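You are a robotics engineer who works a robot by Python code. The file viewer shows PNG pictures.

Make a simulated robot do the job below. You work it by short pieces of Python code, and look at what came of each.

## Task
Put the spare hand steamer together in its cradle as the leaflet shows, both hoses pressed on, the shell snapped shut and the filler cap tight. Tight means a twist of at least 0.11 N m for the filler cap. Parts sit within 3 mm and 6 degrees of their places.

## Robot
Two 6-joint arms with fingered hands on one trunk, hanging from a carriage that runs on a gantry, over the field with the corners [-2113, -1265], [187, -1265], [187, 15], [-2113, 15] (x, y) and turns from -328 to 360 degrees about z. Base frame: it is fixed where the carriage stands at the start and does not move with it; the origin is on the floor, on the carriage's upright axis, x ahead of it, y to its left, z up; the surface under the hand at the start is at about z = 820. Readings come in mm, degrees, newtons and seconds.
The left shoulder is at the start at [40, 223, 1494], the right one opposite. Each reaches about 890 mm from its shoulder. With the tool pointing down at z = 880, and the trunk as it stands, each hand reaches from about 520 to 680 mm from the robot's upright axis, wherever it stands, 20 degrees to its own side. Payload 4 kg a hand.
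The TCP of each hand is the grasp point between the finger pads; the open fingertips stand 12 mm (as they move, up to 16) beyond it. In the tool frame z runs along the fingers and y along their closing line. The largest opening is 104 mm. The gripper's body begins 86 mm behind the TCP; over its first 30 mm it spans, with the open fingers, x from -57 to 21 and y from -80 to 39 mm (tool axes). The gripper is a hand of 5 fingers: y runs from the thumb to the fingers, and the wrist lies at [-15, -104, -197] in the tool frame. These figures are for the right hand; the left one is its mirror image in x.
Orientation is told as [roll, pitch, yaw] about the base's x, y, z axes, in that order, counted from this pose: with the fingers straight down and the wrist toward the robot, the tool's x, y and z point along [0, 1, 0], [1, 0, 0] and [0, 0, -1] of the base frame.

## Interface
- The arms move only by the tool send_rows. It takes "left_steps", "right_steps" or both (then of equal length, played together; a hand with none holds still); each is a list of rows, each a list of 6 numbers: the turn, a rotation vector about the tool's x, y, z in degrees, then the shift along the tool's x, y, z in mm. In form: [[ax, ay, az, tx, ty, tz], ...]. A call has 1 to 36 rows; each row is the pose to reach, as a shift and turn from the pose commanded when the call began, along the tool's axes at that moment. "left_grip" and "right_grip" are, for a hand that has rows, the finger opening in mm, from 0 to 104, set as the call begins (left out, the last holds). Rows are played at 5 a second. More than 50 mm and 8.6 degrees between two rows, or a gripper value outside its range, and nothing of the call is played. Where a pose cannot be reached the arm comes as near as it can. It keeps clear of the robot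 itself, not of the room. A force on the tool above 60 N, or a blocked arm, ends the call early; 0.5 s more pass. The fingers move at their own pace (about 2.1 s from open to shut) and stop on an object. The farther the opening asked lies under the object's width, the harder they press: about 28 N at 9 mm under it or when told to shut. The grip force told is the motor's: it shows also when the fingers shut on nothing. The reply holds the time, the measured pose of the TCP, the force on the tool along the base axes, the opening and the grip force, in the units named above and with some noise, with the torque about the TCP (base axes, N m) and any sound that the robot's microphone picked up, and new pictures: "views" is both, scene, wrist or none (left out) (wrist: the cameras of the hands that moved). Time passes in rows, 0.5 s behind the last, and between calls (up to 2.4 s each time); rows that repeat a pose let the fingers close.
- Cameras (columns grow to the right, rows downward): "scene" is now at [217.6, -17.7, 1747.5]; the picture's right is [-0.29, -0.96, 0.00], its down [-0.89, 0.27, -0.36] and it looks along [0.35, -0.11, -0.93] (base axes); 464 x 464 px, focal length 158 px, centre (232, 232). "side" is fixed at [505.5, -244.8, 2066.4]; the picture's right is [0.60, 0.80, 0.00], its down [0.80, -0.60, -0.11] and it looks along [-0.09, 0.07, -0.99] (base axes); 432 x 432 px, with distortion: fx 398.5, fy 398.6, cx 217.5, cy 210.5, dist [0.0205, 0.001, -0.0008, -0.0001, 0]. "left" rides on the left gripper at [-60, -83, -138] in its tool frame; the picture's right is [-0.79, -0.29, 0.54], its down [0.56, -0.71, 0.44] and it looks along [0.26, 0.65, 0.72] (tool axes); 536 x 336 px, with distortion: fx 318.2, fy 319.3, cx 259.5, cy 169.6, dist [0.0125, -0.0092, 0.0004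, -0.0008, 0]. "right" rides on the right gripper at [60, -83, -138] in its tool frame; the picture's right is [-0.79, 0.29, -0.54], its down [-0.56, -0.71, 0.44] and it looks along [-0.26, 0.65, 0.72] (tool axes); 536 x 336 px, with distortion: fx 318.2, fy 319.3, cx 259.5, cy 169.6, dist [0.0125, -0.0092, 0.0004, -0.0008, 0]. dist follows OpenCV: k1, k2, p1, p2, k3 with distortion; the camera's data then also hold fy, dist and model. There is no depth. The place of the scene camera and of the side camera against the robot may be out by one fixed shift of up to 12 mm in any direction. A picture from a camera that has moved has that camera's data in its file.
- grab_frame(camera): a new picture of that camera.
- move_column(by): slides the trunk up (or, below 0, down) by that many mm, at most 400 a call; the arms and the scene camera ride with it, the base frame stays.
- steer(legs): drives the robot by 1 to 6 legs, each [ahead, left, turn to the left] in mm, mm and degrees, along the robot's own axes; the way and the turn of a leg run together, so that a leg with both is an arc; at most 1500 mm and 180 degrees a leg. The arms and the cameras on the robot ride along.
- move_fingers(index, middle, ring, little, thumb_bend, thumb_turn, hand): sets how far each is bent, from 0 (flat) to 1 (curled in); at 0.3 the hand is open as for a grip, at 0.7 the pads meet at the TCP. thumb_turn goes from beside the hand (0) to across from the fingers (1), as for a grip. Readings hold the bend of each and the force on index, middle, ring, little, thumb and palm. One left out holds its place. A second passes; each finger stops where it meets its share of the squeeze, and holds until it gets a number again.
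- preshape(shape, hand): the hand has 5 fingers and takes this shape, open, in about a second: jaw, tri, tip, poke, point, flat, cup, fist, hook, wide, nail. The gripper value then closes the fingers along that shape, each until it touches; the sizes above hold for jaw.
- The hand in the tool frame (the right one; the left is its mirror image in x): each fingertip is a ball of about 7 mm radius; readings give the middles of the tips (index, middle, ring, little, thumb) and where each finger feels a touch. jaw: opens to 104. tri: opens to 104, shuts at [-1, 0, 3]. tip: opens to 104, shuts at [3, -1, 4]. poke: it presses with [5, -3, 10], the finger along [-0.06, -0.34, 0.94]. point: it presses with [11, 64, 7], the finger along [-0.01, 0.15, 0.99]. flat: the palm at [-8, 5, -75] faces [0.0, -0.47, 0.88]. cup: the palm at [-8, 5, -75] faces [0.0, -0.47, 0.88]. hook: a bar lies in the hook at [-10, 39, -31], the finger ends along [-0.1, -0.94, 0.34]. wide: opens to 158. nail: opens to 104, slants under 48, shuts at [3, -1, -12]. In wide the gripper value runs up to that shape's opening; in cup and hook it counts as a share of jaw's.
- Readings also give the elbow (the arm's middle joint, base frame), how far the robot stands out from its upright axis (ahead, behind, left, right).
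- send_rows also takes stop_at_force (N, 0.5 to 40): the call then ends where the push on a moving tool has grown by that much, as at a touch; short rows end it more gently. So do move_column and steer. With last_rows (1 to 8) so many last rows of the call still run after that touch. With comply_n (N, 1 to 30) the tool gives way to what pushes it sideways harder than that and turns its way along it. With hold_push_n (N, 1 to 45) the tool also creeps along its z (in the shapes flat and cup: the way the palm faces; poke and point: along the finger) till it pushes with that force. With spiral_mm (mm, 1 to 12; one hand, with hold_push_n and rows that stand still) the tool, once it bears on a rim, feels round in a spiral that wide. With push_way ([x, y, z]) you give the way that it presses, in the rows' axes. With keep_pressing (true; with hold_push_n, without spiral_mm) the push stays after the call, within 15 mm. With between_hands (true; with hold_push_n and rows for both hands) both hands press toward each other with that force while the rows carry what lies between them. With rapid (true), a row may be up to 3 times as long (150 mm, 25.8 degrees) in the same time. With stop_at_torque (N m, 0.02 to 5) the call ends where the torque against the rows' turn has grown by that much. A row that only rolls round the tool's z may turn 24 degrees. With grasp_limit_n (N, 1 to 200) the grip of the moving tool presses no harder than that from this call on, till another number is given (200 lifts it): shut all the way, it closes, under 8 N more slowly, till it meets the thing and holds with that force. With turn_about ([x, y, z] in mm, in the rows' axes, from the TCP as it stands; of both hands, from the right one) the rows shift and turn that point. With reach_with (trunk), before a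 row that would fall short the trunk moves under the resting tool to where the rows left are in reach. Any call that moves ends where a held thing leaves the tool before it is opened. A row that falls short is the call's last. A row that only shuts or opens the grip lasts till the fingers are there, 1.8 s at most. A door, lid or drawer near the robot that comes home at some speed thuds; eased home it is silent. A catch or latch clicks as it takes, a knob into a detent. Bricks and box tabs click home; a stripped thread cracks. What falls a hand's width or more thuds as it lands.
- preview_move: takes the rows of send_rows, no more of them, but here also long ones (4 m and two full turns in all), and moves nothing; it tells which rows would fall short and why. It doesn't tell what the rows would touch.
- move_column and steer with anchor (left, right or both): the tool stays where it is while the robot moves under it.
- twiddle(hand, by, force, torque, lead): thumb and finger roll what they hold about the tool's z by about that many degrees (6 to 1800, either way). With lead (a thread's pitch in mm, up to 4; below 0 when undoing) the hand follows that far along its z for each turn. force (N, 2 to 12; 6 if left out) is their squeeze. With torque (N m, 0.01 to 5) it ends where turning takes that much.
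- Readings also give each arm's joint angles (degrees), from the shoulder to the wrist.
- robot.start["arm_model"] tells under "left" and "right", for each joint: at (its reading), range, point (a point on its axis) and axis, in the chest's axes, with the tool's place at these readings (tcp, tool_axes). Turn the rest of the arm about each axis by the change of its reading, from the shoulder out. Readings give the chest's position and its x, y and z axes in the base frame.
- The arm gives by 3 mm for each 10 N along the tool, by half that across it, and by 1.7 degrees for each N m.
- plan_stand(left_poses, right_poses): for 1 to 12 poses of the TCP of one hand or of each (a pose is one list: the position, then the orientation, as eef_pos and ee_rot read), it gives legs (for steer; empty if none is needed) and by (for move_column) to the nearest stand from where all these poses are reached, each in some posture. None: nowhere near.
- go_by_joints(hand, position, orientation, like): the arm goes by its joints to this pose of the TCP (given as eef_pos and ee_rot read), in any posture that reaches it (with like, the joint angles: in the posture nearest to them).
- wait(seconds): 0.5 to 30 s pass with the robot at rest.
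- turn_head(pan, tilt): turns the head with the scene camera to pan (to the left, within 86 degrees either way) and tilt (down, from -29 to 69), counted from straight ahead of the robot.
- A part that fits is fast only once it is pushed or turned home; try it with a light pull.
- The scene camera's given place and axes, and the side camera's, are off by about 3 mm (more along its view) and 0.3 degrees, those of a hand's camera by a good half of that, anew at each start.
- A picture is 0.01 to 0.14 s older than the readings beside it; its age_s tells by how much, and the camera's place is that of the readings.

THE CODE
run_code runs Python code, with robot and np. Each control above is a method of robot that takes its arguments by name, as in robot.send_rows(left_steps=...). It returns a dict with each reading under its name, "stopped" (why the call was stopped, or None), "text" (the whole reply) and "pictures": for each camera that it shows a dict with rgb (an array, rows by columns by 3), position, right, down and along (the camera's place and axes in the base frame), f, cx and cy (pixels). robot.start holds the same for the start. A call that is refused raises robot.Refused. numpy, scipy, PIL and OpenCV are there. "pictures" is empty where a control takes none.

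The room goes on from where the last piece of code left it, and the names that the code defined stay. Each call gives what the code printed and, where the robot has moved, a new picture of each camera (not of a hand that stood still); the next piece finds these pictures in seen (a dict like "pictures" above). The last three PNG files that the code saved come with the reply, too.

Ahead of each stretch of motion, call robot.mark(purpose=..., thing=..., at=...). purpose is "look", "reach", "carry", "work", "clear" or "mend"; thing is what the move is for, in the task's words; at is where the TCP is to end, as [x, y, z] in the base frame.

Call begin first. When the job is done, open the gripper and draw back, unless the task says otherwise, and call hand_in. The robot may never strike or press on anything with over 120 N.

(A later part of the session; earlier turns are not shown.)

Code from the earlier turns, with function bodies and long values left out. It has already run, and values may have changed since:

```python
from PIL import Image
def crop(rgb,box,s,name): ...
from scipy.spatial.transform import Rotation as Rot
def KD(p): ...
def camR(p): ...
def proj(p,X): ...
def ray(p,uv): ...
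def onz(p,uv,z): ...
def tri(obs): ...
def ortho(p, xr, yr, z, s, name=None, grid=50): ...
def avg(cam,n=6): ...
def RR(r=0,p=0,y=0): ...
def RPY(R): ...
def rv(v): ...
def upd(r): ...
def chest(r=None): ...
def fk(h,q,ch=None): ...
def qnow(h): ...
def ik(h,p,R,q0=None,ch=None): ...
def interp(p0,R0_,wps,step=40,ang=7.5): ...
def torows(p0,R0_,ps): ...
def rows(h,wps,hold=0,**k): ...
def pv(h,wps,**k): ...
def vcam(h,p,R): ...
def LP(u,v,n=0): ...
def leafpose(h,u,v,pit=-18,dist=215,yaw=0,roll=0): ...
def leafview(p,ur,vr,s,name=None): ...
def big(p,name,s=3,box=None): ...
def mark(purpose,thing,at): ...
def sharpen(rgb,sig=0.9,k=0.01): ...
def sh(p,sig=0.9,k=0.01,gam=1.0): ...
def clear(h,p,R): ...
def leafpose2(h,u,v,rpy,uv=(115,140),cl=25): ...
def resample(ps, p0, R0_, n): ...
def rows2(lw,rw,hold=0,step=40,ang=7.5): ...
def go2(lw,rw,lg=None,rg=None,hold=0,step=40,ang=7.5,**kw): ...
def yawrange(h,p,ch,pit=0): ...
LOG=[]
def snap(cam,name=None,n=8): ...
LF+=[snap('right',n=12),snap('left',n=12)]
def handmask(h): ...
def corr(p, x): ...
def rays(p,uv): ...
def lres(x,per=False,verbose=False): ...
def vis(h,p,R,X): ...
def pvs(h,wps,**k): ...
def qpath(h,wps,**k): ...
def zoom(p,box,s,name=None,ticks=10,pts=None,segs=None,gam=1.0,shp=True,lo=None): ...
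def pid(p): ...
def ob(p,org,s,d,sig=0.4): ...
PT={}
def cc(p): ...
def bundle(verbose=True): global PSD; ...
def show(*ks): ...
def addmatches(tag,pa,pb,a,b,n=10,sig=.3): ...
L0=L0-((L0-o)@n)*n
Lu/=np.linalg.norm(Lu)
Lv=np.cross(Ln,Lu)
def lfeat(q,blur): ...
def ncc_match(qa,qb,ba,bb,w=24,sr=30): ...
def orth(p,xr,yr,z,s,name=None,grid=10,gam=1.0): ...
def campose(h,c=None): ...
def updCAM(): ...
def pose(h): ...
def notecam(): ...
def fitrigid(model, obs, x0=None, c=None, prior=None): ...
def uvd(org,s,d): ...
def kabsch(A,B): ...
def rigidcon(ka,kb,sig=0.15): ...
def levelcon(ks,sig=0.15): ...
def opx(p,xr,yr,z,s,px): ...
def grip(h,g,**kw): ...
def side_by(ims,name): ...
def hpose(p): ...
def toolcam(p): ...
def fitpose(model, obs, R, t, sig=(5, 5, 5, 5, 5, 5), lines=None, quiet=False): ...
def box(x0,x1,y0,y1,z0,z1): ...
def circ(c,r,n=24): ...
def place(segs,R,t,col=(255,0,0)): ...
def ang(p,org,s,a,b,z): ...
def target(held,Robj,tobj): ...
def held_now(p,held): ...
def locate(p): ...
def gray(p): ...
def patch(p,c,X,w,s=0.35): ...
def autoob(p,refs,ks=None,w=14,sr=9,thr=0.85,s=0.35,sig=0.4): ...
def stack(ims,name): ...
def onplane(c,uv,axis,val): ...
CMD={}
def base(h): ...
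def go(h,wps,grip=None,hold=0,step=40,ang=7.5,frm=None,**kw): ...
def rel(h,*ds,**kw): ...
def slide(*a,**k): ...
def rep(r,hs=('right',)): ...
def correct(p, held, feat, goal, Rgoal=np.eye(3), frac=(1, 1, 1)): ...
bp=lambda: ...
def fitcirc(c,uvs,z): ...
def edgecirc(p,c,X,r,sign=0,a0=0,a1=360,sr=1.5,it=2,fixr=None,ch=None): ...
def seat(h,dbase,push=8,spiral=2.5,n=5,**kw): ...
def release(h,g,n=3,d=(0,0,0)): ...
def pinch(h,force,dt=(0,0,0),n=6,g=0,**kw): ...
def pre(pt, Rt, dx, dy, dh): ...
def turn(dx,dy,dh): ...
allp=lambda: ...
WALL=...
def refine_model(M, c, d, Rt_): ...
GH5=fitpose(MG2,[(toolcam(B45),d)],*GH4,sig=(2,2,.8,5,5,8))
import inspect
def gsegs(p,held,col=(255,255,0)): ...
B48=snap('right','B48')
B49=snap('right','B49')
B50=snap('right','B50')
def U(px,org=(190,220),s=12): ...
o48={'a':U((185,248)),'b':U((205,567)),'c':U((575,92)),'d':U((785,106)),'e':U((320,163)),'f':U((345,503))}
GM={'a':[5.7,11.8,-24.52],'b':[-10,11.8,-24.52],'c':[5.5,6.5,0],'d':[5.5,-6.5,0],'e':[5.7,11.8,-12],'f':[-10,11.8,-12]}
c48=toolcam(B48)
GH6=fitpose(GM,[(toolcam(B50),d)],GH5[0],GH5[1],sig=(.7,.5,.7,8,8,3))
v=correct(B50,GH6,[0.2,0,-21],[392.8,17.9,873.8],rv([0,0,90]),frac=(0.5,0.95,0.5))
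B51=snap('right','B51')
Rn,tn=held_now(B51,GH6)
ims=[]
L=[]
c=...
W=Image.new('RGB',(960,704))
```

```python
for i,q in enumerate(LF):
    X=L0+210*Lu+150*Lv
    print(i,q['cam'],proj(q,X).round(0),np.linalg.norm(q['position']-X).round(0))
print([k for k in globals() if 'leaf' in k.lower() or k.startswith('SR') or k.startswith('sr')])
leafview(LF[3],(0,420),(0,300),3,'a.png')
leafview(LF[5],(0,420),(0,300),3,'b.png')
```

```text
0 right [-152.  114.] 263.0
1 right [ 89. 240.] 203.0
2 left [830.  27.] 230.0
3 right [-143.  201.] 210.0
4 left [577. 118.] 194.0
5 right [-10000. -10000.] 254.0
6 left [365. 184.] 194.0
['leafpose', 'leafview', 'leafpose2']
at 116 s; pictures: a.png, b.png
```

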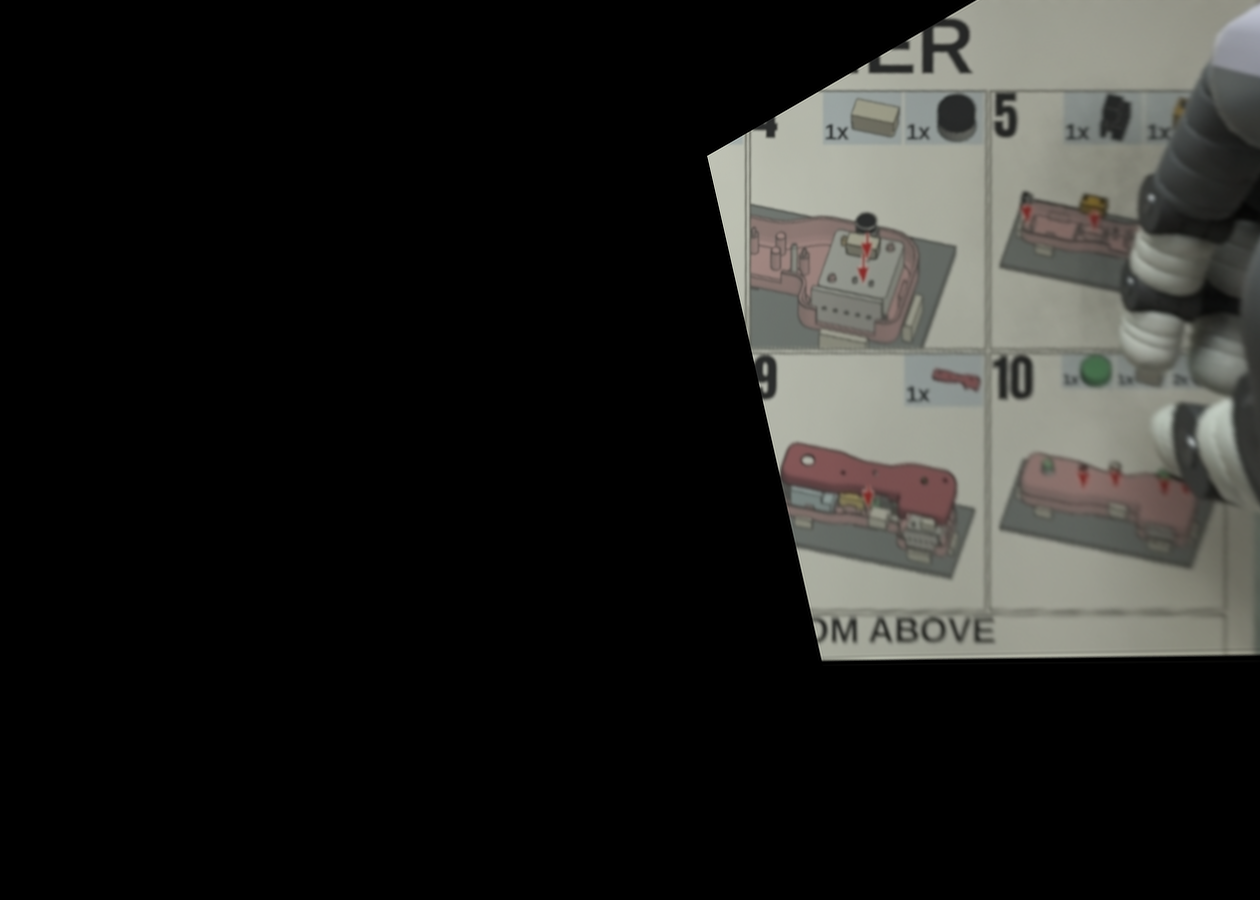

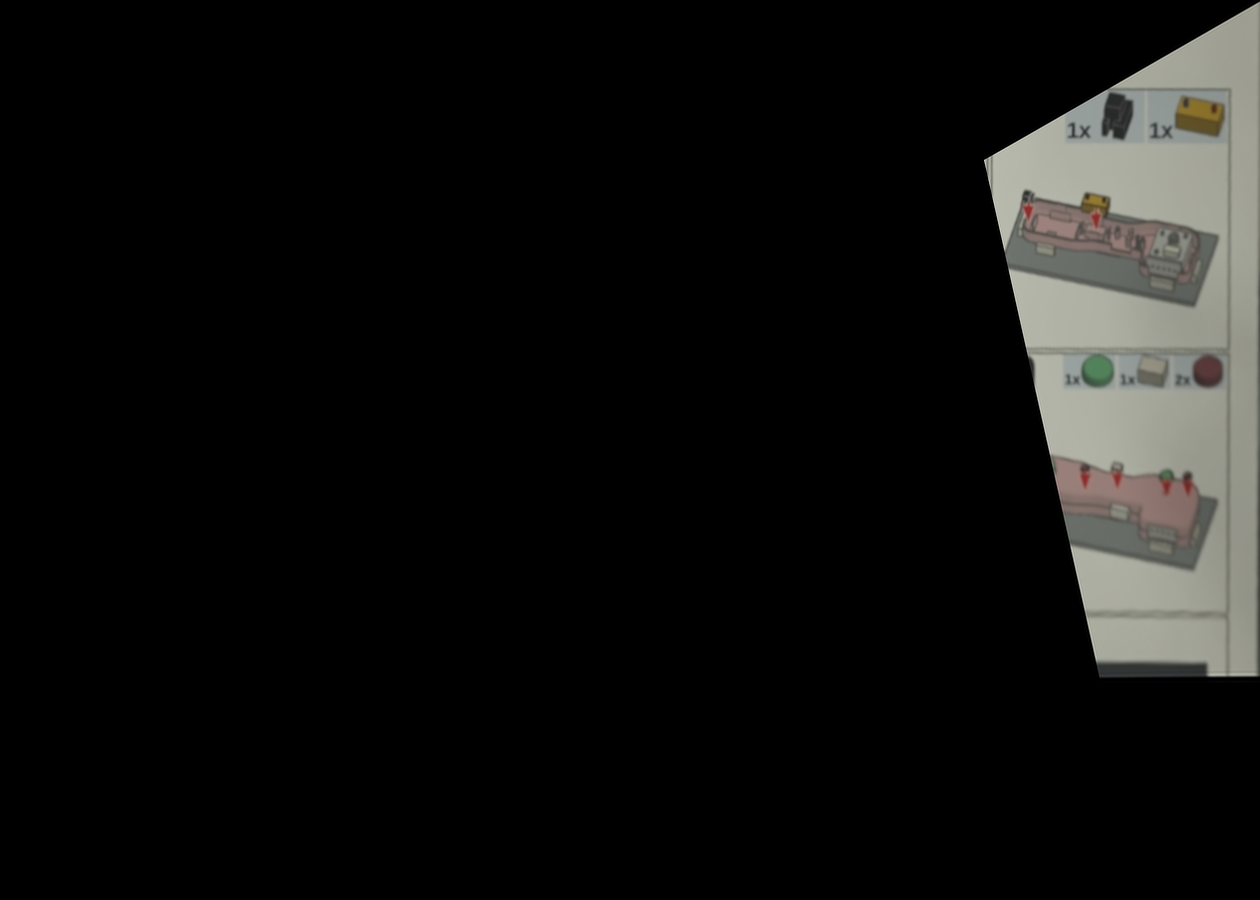

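```python
leafview(LF[5],(352,412),(250,272),16,'a.png')
leafview(LF[6],(0,330),(0,280),3.6,'b.png')
leafview(LF[1],(100,420),(0,280),3.6,'c.png')
```

```text
at 116 s; pictures: a.png, b.png, c.png
```

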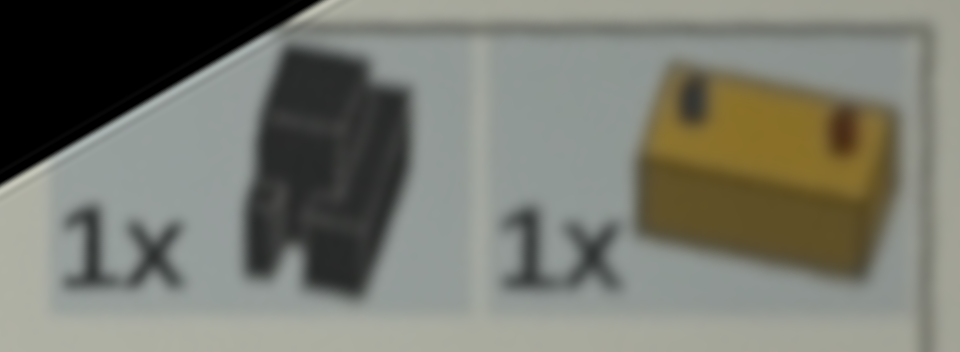

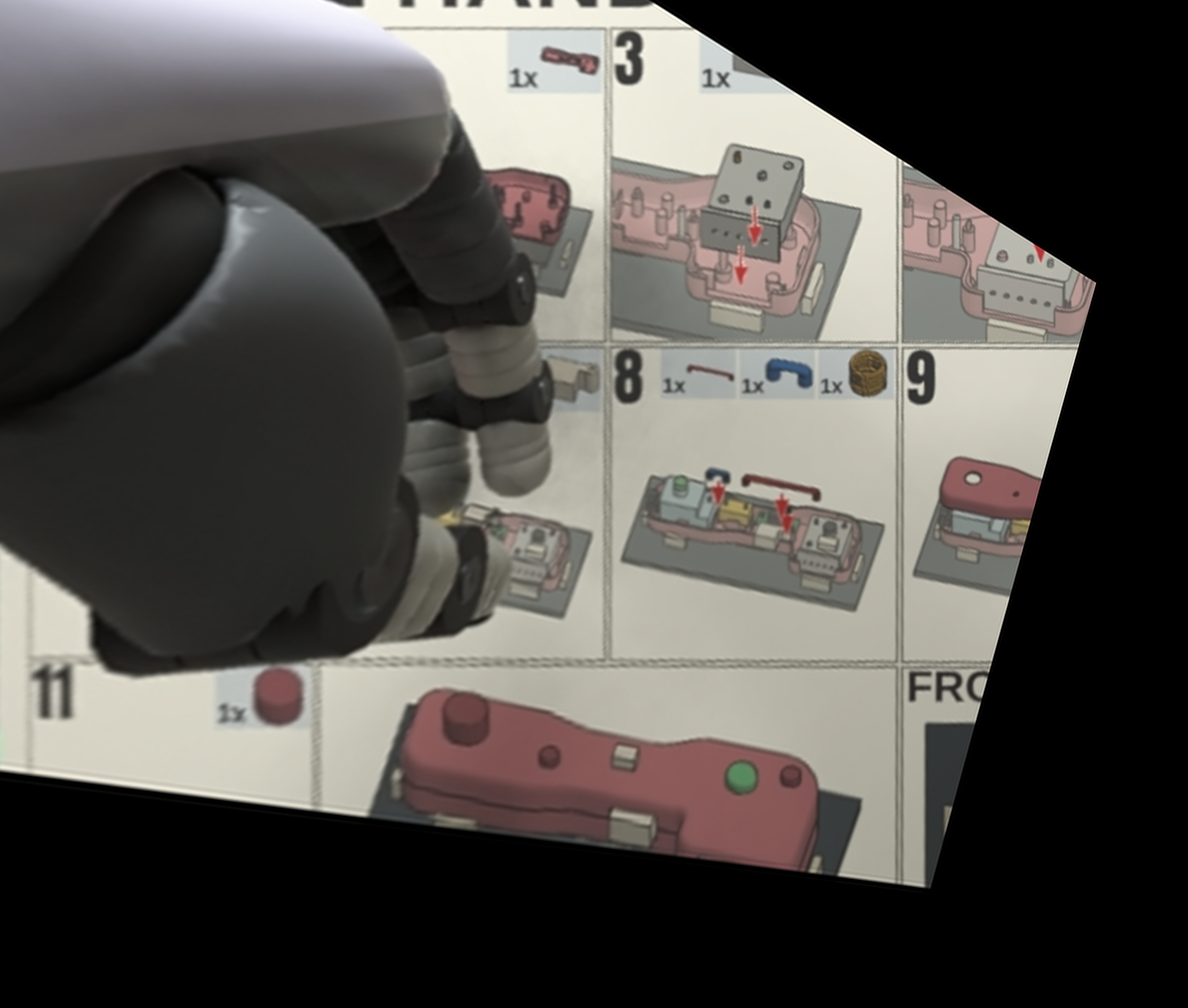

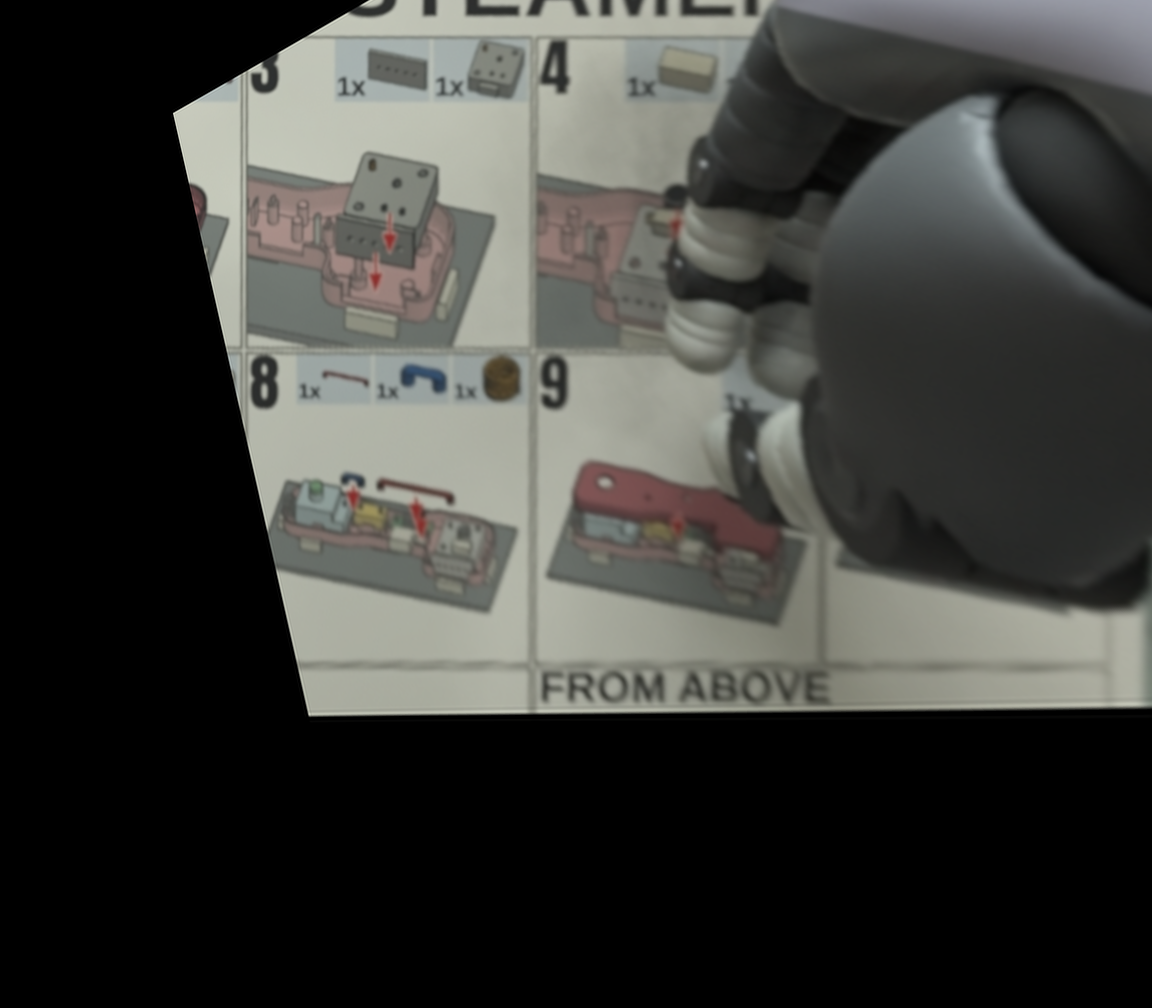

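```python
g=robot.grab_frame(camera='right'); print([k for k in g]); print(g['text'][:300])
r=upd(robot.wait(seconds=0.5)); rep(r,('right',)); print(r['text'])
```

```text
['stopped', 'text', 'taken', 'pictures']
taken
right t 116.2 p [390.5, 18.5, 891.3] rot [-11.0, -7.8, 61.0] F [1.6, -0.9, 5.6] T [-0.03, 0.04, 0.04] open 2.4 gf 11.5 ff [11.9, 0.0, 0.0, 0.0, 15.7, 0.0]
time_s: 116.2
left_eef_pos: [166.9, 401.4, 955.8]
left_ee_rot: [-0.3, -0.1, 26.5]
left_contact_force: [0.1, -0.1, 1.1]
left_mean force: [0.21, 0.22, -0.27]
left_torque: [0.01, 0.02, 0.0]
left_opening: 69.8
left_grasp_force: 0.1
left_shape: jaw
left_bend: [0.43, 0.43, 0.43, 0.44, 0.43, 0.99]
left_finger forces: [0.0, 0.1, 0.0, 0.1, 0.0, 0.1]
left_fingertips: [[-9.1, 41.7, 3.0], [10.1, 42.2, 4.0], [30.1, 41.8, 0.0], [51.0, 39.1, -11.9], [0.5, -42.7, 3.0]]
left_joint angles: [-17.7, -3.7, 0.0, 112.6, -2.4, -57.7, -1.5]
left_elbow: [-181.7, 170.1, 1157.9]
right_eef_pos: [390.5, 18.5, 891.3]
right_ee_rot: [-11.0, -7.8, 61.0]
right_contact_force: [1.6, -0.9, 5.6]
right_mean force: [0.81, -0.62, 4.55]
right_torque: [-0.03, 0.04, 0.04]
right_opening: 2.4
right_grasp_force: 11.5
right_shape: tip
right_bend: [0.69, 1.0, 1.0, 1.0, 0.67, 1.0]
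right_finger forces: [11.9, 0.0, 0.0, 0.0, 15.7, 0.0]
right_fingertips: [[6.6, 7.7, 4.1], [-10.2, -1.8, -59.1], [-26.8, -4.2, -65.8], [-44.4, -7.2, -70.0], [-4.2, -11.1, 2.6]]
right_touch: [[3.8, 2.6, 4.2], -, -, -, [-2.0, -7.4, 4.4]]
right_joint angles: [-14.0, -6.2, 0.0, 99.2, 18.3, -44.3, -49.9]
right_elbow: [9.8, -164.8, 1150.8]
trunk travel left (down, up): [-667.0, 133.0]
robot x, y, heading: [-60.6, 9.4, 26.5]
stands out: [450.0, 94.0, 316.0, 296.0]
chest position: [-60.5, 7.5, 1493.9]
chest axes: [[0.8959, 0.4442, 0.0002], [-0.4442, 0.8959, -0.0002], [-0.0003, 0.0001, 1.0]]
head pan, tilt: [-17.1, 68.8]
at 116 s; pictures: scene, side
```

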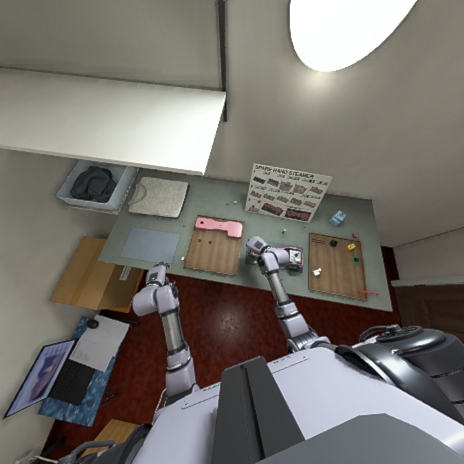

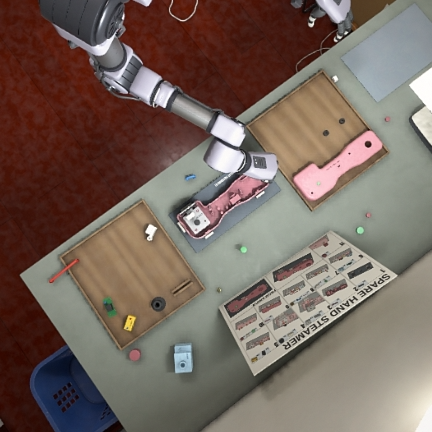

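```python
def slidepush(h,ds,push,way=(0,0,-1),**kw):
    R=pose(h)[1]
    rw=[[0,0,0,*map(float,R.T@np.array(d,float))] for d in ds]
    r=upd(robot.send_rows(**{h+'_steps':rw},hold_push_n=push,push_way=list(map(float,R.T@np.array(way,float))),**kw)); rep(r,(h,)); CMD.pop(h,None)
    s=[l for l in r['text'].split('\n') if not l.startswith(('left_','right_','time_s','trunk','robot x','stands','chest','head'))]
    if s: print(s)
    return r
mark('work','cord grommet',[392,18,884])
r=slidepush('right',[(0.2,0,0.5),(0.6,0,0.5),(1.0,0,0.5),(1.4,0,0.5),(1.8,0,0.5),(1.8,0,0.5),(1.8,0,0.5),(1.8,0,0.5)],2.5)
def gcheck(name,refs,held):
    p=snap('right',name); autoob(p,refs,ks=['cr2','c_tlN','c_tlF']); c=cc(p)
    zoom(c,(170,215,290,305),8,'a.png',segs=WALL+gsegs(p,held),gam=0.55,pts={k:PT[k] for k in PT if k.startswith(('c_','cr')) and PT[k][1]>-40})
    Rn,tn=held_now(p,held); print(tn+Rn@np.array([0.2,0,-21]), Rot.from_matrix(Rn@rv([0,0,-90])).as_rotvec(degrees=True)); return p
B52=gcheck('B52',[B51],GH6)
```

```text
right t 118.0 p [390.8, 18.5, 891.6] rot [-11.0, -7.7, 61.0] F [0.4, -1.3, 3.0] T [-0.01, 0.01, 0.02] open 2.4 gf 11.1 ff [11.5, 0.1, 0.1, 0.1, 15.1, 0.0]
["right joints allow a turn about the tool's z of: [10.0, -120.0]"]
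matched ['cr2', 'c_tlN', 'c_tlF']
located [-0.11 -0.02  1.14 -0.01  0.03  0.05] rms 0.91
[392.18  17.87 874.1 ] [-0.43  0.81  0.59]
at 118 s; pictures: scene, side, a.png
```

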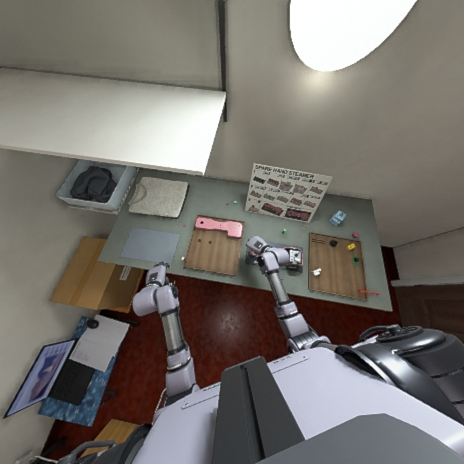

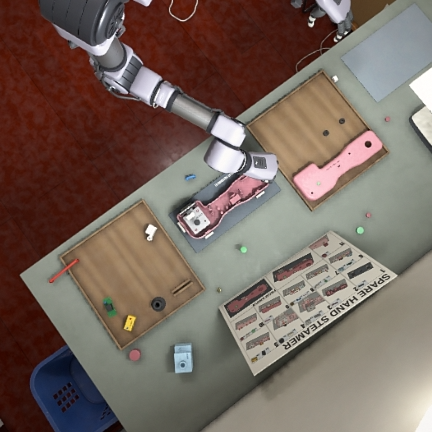

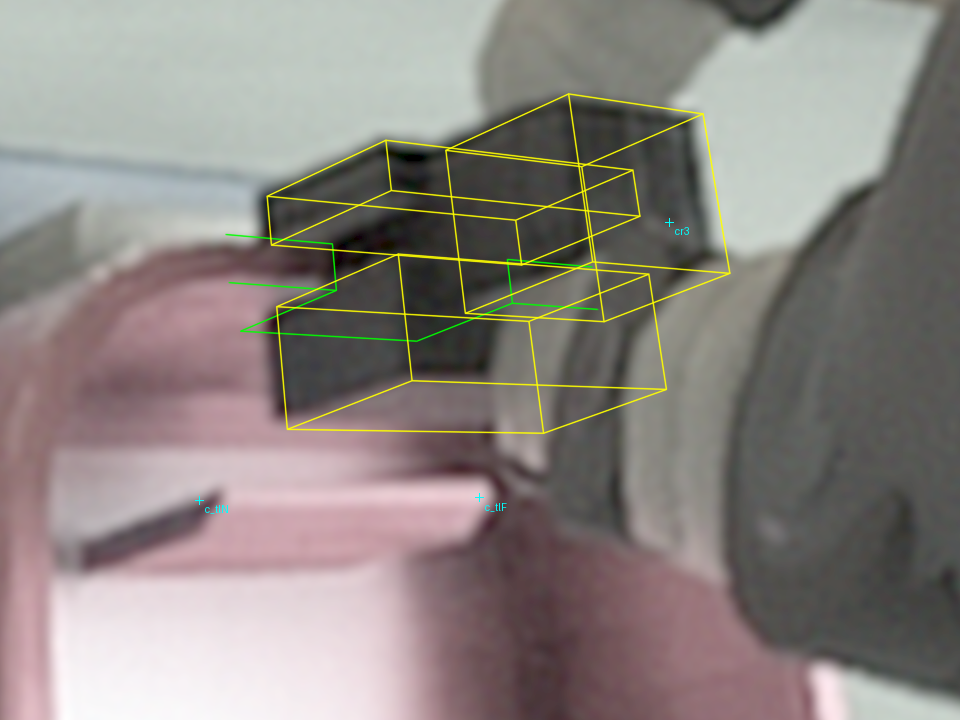

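```python
r=slidepush('right',[(0.4,0,0),(0.8,0,0),(1.2,0,0),(1.6,0,0),(2.0,0,0),(2.0,0,0),(2.0,0,0)],3)
B53=gcheck('B53',[B51,B52],GH6)
```

```text
right t 119.6 p [393.7, 18.7, 892.7] rot [-10.9, -7.7, 61.0] F [-1.1, -0.9, 2.6] T [0.0, 0.04, -0.01] open 2.4 gf 10.7 ff [11.8, 0.0, 0.0, 0.0, 15.3, 0.0]
["right joints allow a turn about the tool's z of: [10.0, -120.0]"]
matched ['cr2', 'c_tlN', 'c_tlF']
located [ 0.06 -0.14  0.45 -0.01  0.03  0.05] rms 0.65
[394.34  18.3  873.08] [-0.38  0.87  0.62]
at 120 s; pictures: scene, side, a.png
```

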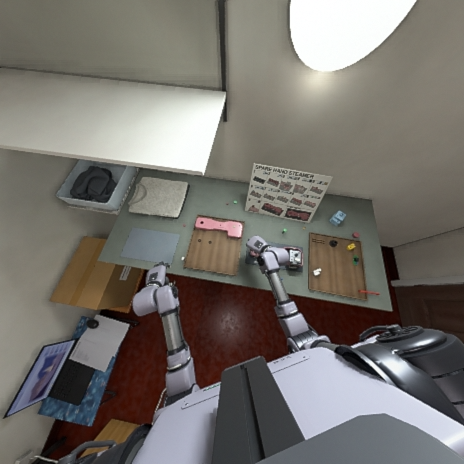

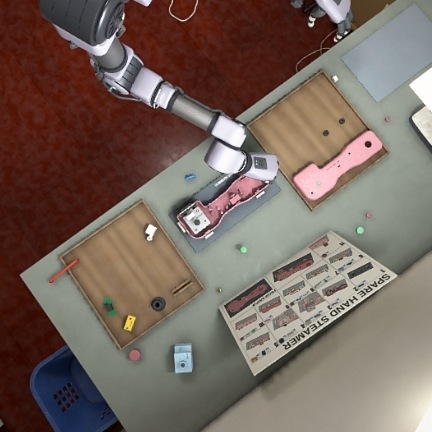

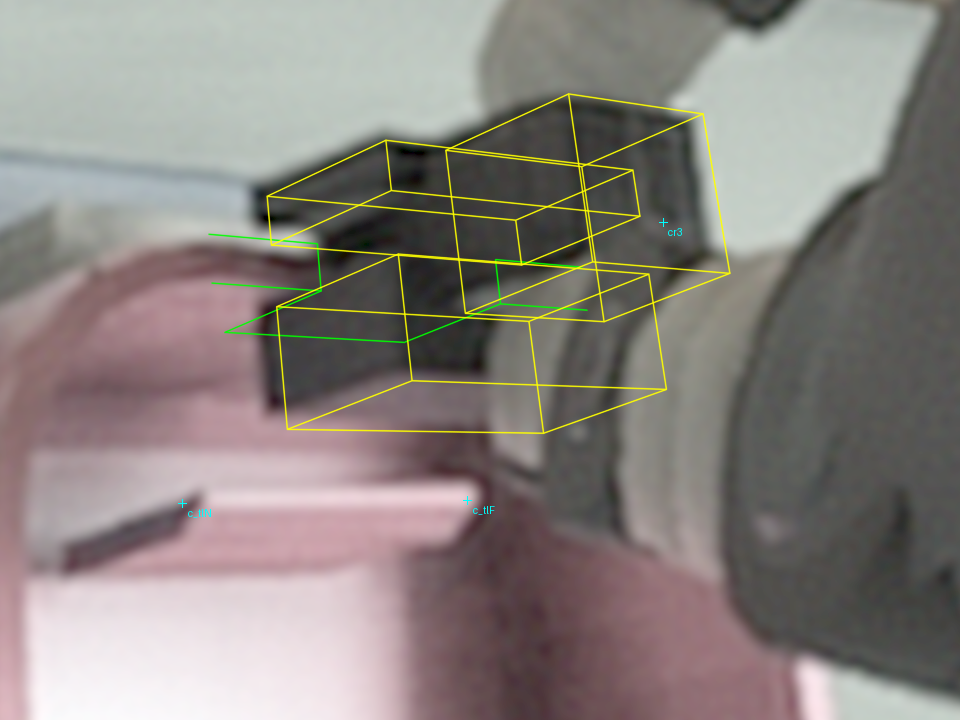

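```python
B53b=snap('right','B53b',n=40)
zoom(B53b,(190,225,240,270),20,'a.png',gam=0.4,lo=(40,210))
zoom(B48,(190,225,240,270),20,'b.png',gam=0.4,lo=(40,210))
for q in LOG:
    if q.get('cam') in('right','left'):
        pass
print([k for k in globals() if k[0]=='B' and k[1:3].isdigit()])
```

```text
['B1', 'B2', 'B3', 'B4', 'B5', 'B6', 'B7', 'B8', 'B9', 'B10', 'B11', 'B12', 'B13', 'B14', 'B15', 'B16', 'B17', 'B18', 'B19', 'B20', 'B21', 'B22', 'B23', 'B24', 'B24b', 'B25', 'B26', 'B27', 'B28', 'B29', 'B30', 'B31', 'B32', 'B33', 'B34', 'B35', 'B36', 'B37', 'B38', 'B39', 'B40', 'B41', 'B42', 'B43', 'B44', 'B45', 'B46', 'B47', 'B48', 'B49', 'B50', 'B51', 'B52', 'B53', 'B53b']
at 120 s; pictures: a.png, b.png
```

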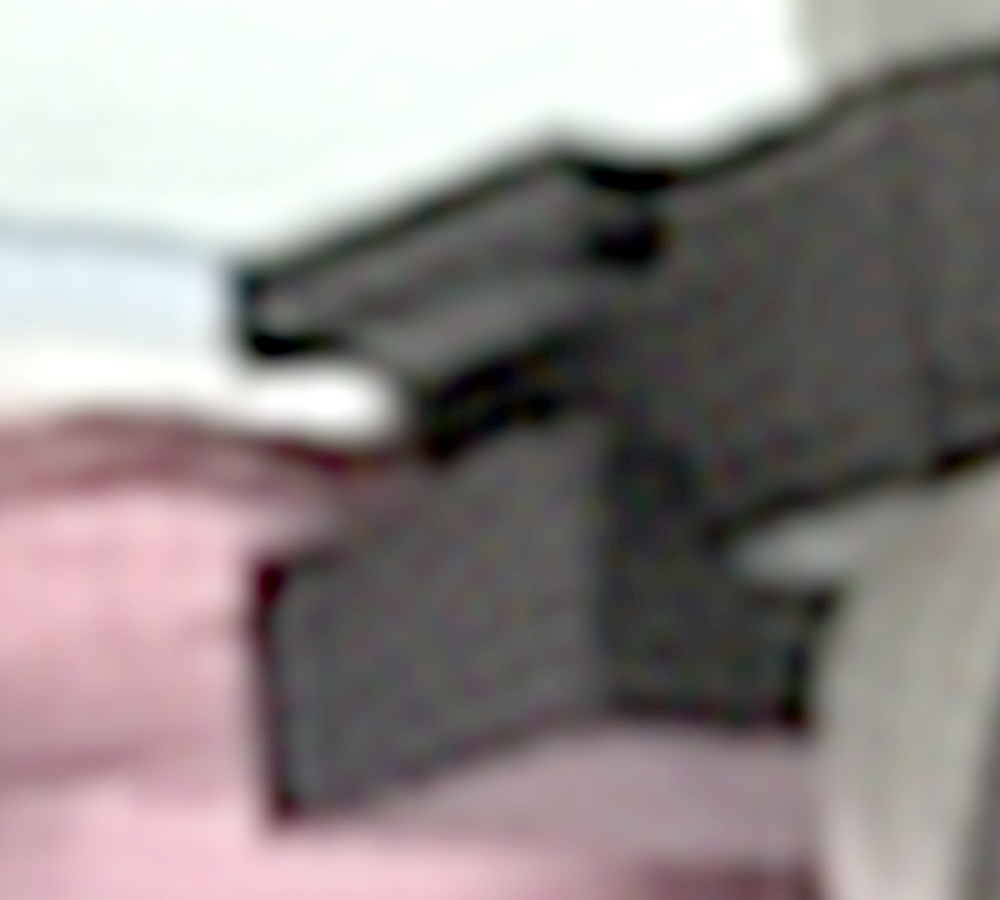

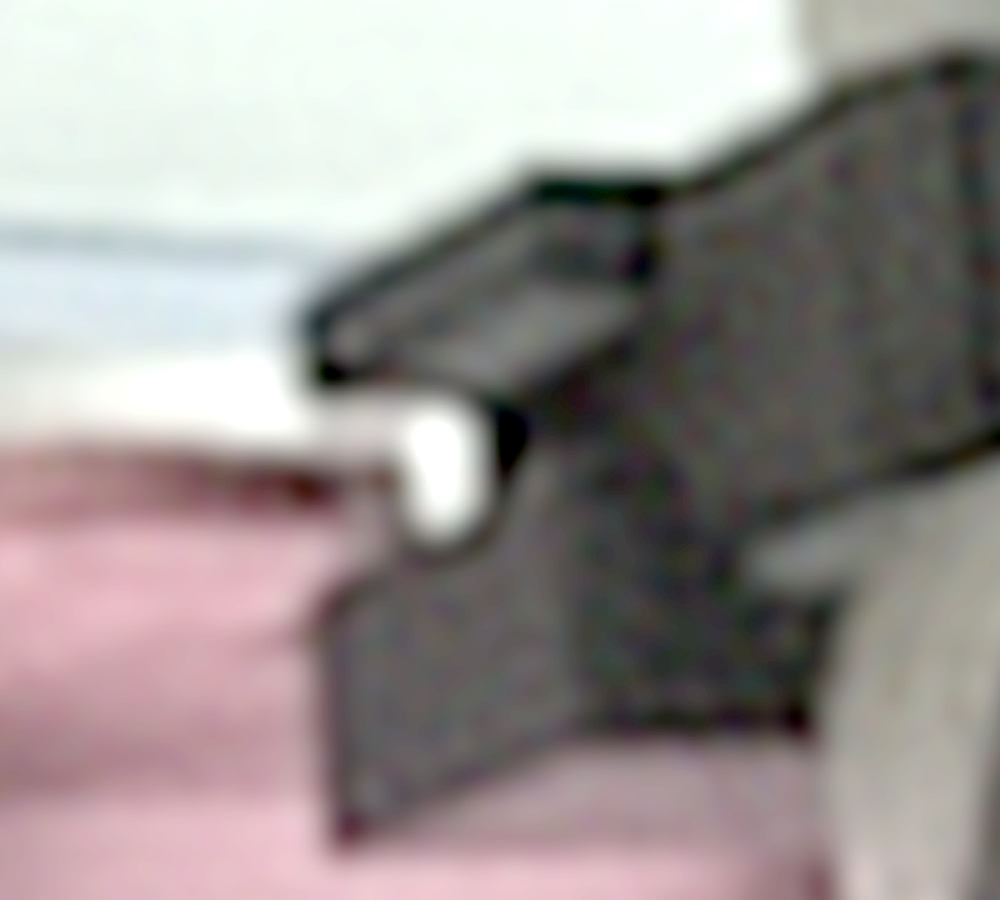

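```python
zoom(B53b,(190,220,270,280),12,'a.png',gam=0.45,lo=(20,200))
```

```text
at 120 s; pictures: a.png
```

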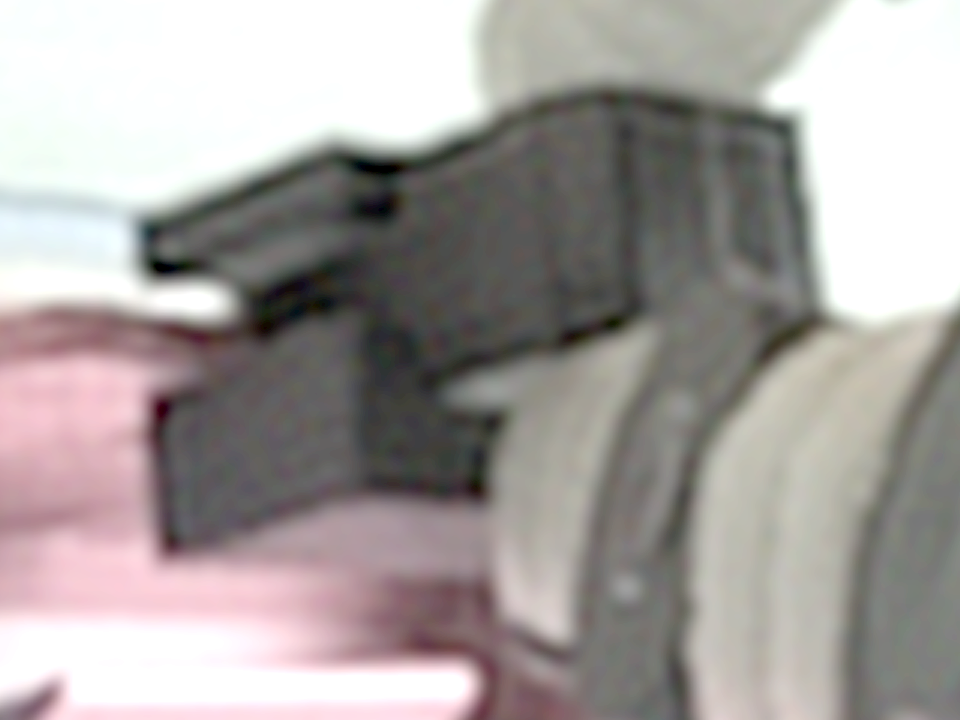

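```python
def refit(p,o,prev):
    o={k:U(v) for k,v in o.items()}
    d={k:o[k]-o48[k]+proj(c48,GH5[0]@np.array(GM[k])+GH5[1]) for k in o}
    H=fitpose(GM,[(toolcam(p),d)],prev[0],prev[1],sig=(.7,.5,.7,8,8,4))
    Rn,tn=held_now(p,H); print('centre',tn+Rn@np.array([0.2,0,-20.3]),'near',tn+Rn@np.array([0.2,8,-20.3]),'far',tn+Rn@np.array([0.2,-8,-20.3]),Rot.from_matrix(Rn@rv([0,0,-90])).as_rotvec(degrees=True)); return H
GH7=refit(B53,{'a':(139,219),'b':(163,553),'c':(607,87),'d':(793,116),'e':(333,141),'f':(362,488)},GH6)
_=refit(B50,{'a':(163,243),'b':(192,567),'c':(620,91),'d':(806,115),'e':(338,160),'f':(383,507)},GH6)
_=refit(B51,{'a':(160,243),'b':(193,567),'c':(620,91),'d':(806,115),'e':(338,160),'f':(388,507)},GH6)
_=refit(B49,{'a':(175,248),'b':(203,570),'c':(590,92),'d':(795,106),'e':(332,162),'f':(362,507)},GH5)
_=refit(B48,{'a':(185,248),'b':(205,567),'c':(575,92),'d':(785,106),'e':(320,163),'f':(345,503)},GH5)
```

```text
fit [ 0.48 -0.1   0.11  0.9   2.79  1.18] +- [0.22 0.28 0.51 0.99 1.03 0.75] res px [ 0.4  0.2  0.1 -0.2  1.  -0.1 -0.5 -0.1 -0.2  0.1 -0.3  0.2]
centre [392.9   18.76 873.61] near [384.91  18.8  874.14] far [400.88  18.72 873.09] [ 0.48  3.76 -0.3 ]
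fit [ 0.01 -0.05 -0.14  0.06  0.24 -0.13] +- [0.22 0.28 0.5  0.93 0.89 0.75] res px [ 0.1 -0.1  0.2  0.3  0.3  0.2 -0.5 -0.2  0.2 -0.1 -0.4 -0.1]
centre [391.36  18.04 873.44] near [383.48  17.8  874.83] far [399.24  18.28 872.06] [-0.6   9.93  1.77]
fit [-0.03  0.01 -0.14  0.3   0.76 -0.5 ] +- [0.22 0.28 0.5  0.95 0.95 0.78] res px [ 0.2 -0.   0.1  0.3  0.4  0.2 -0.6 -0.3  0.3 -0.1 -0.6 -0.1]
centre [391.78  18.14 873.94] near [383.79  18.   874.14] far [399.78  18.29 873.74] [-0.32  1.45  1.04]
fit [-0.5   0.11 -0.48  1.65  3.12 -1.12] +- [0.23 0.29 0.52 0.83 0.81 0.76] res px [ 0.2 -0.   0.1  0.   0.3  0.  -0.3  0.  -0.3  0.1 -0.1 -0.1]
centre [391.63  17.96 873.91] near [383.65  17.81 874.45] far [399.61  18.11 873.37] [-0.54  3.89  1.09]
fit [0. 0. 0. 0. 0. 0.] +- [0.22 0.28 0.49 0.79 0.75 0.74] res px [ 0.  0.  0.  0. -0.  0.  0.  0.  0.  0. -0.  0.]
centre [392.35  17.41 877.79] near [384.35  17.43 877.84] far [400.35  17.38 877.74] [-0.44  0.38 -0.16]
at 120 s; pictures: none, as the robot has not moved
```

```python
r=slidepush('right',[(-0.3,-0.3,0)]*6,7)
B54=gcheck('B54',[B51,B52,B53],GH7)
zoom(B54,(190,220,270,280),12,'b.png',gam=0.45,lo=(20,200))
```

```text
right t 121.1 p [393.8, 19.1, 890.9] rot [-11.0, -7.8, 61.0] F [-0.4, -0.2, 6.0] T [-0.06, 0.08, 0.02] open 2.4 gf 11.2 ff [11.9, 0.0, 0.0, 0.0, 17.2, 0.0]
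["right joints allow a turn about the tool's z of: [10.0, -120.0]"]
matched ['cr2', 'c_tlN', 'c_tlF']
located [ 0.14 -0.64  1.4   0.02  0.05  0.07] rms 1.12
[393.86  18.33 872.27] [ 0.56  3.5  -0.42]
at 121 s; pictures: scene, side, a.png, b.png
```

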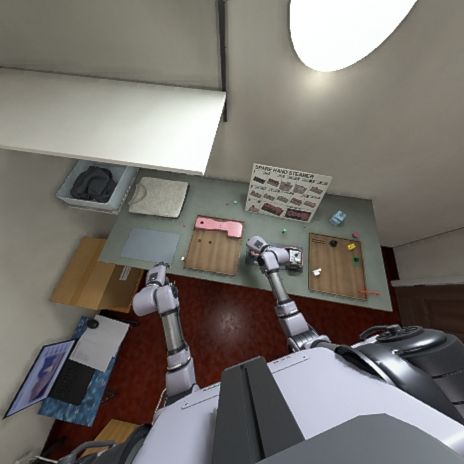

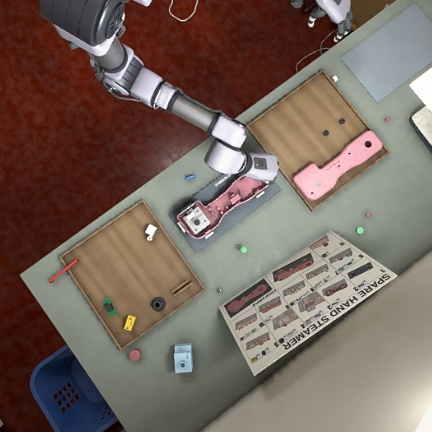

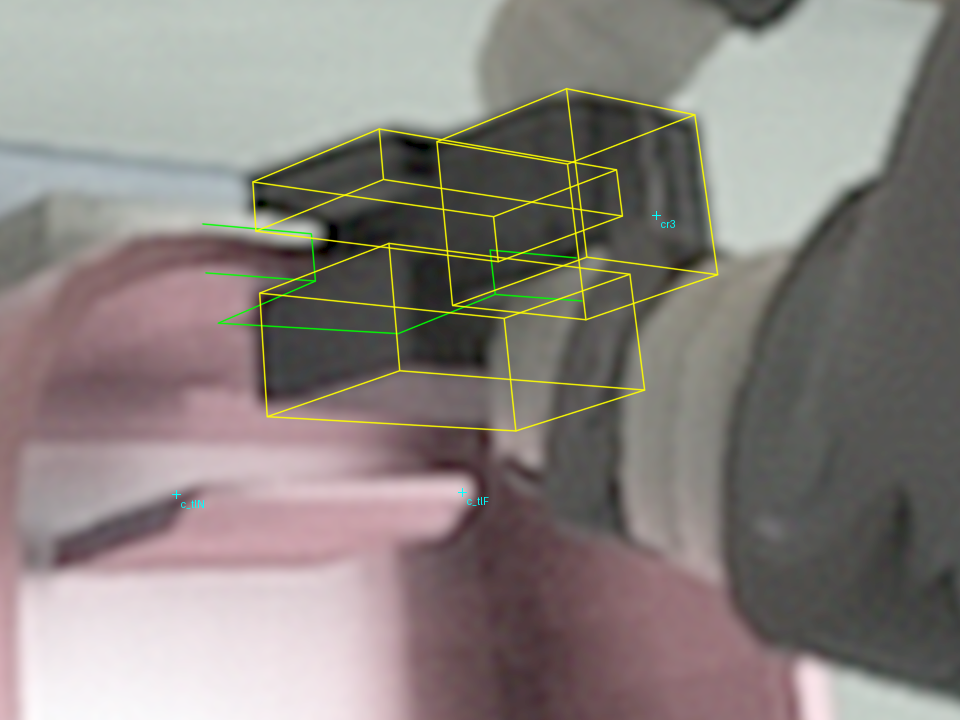

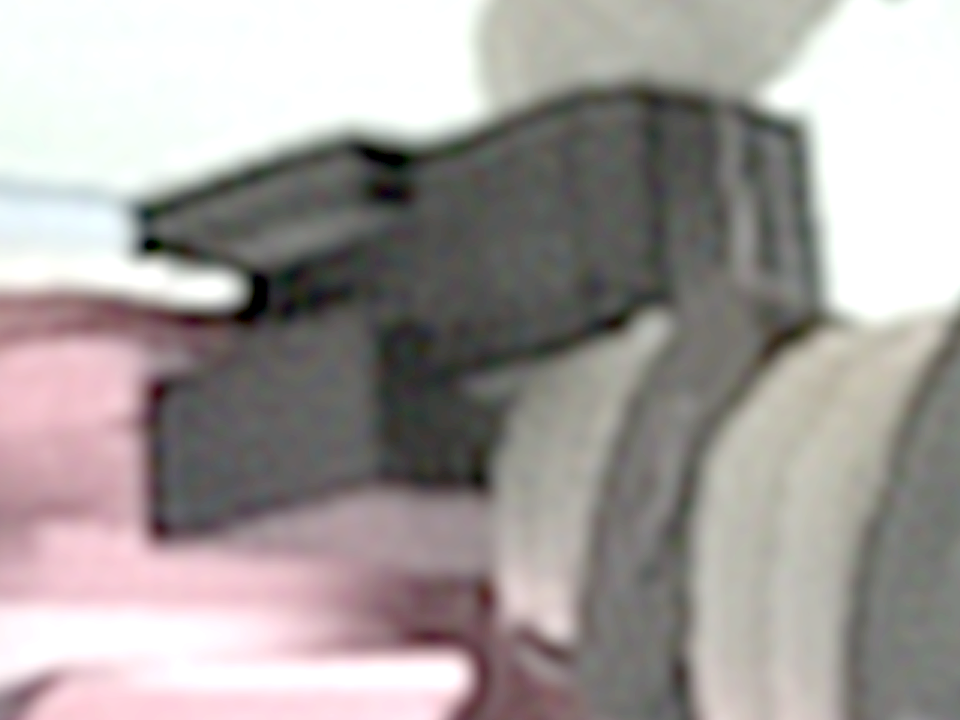

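```python
GH8=refit(B54,{'a':(130,208),'b':(153,538),'c':(645,80),'d':(803,122),'e':(355,128),'f':(380,480)},GH7)
v=correct(B54,GH8,[0.2,0,-20.3],[394.6,18.0,875.0],rv([0,0,90]),frac=(0.6,0.6,0.6))
print(v)
p0,R0=pose('right')
print(pvs('right',[(p0+v[:3],rv(v[3:])@R0)]))
```

```text
fit [-0.56  0.05 -0.66  3.59  5.44  0.71] +- [0.22 0.29 0.55 1.04 1.09 0.73] res px [ 0.6 -0.2  0.2  0.2  0.5 -0.  -0.9  0.  -0.5 -0.  -0.3 -0.1]
centre [391.95  18.   873.99] near [384.08  18.15 875.39] far [399.83  17.86 872.6 ] [ 0.29 10.02 -1.07]
part point [391.95  18.   873.99] turn [-0.18 -6.01  0.64] shift [0.74 0.07 1.22]
[ 0.74  0.07  1.22 -0.18 -6.01  0.64]
every row is in reach
at 121 s; pictures: scene, side
```

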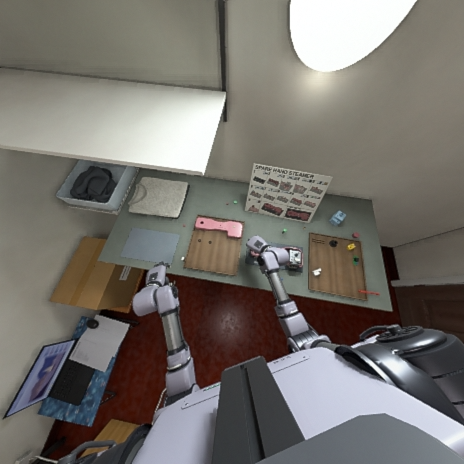

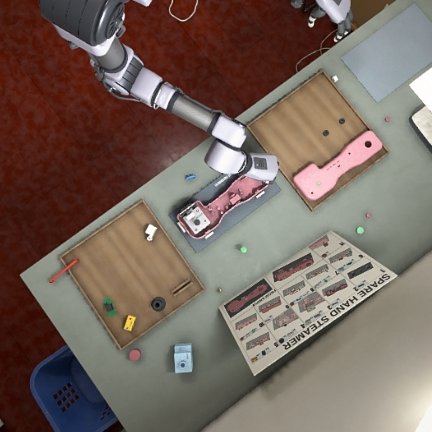

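```python
mark('mend','cord grommet',[395,18.5,893])
r=rel('right',(0,0,3.2),(1.0,0,3.4,0,-4,0),hold=1)
B55=gcheck('B55',[B53,B54],GH8)
zoom(B55,(190,220,270,280),12,'b.png',gam=0.45,lo=(20,200))
```

```text
right t 122.2 p [393.5, 18.6, 892.5] rot [-14.5, -9.9, 61.7] F [0.0, 0.3, 0.0] T [0.01, -0.02, 0.04] open 2.5 gf 10.9 ff [11.4, 0.0, 0.0, 0.0, 13.1, 0.1]
matched ['cr2', 'c_tlN', 'c_tlF']
located [ 0.63 -0.05  1.4  -0.02  0.08  0.06] rms 0.95
[392.94  18.2  873.23] [ 0.45  6.   -1.  ]
at 122 s; pictures: scene, right, side, a.png, b.png
```

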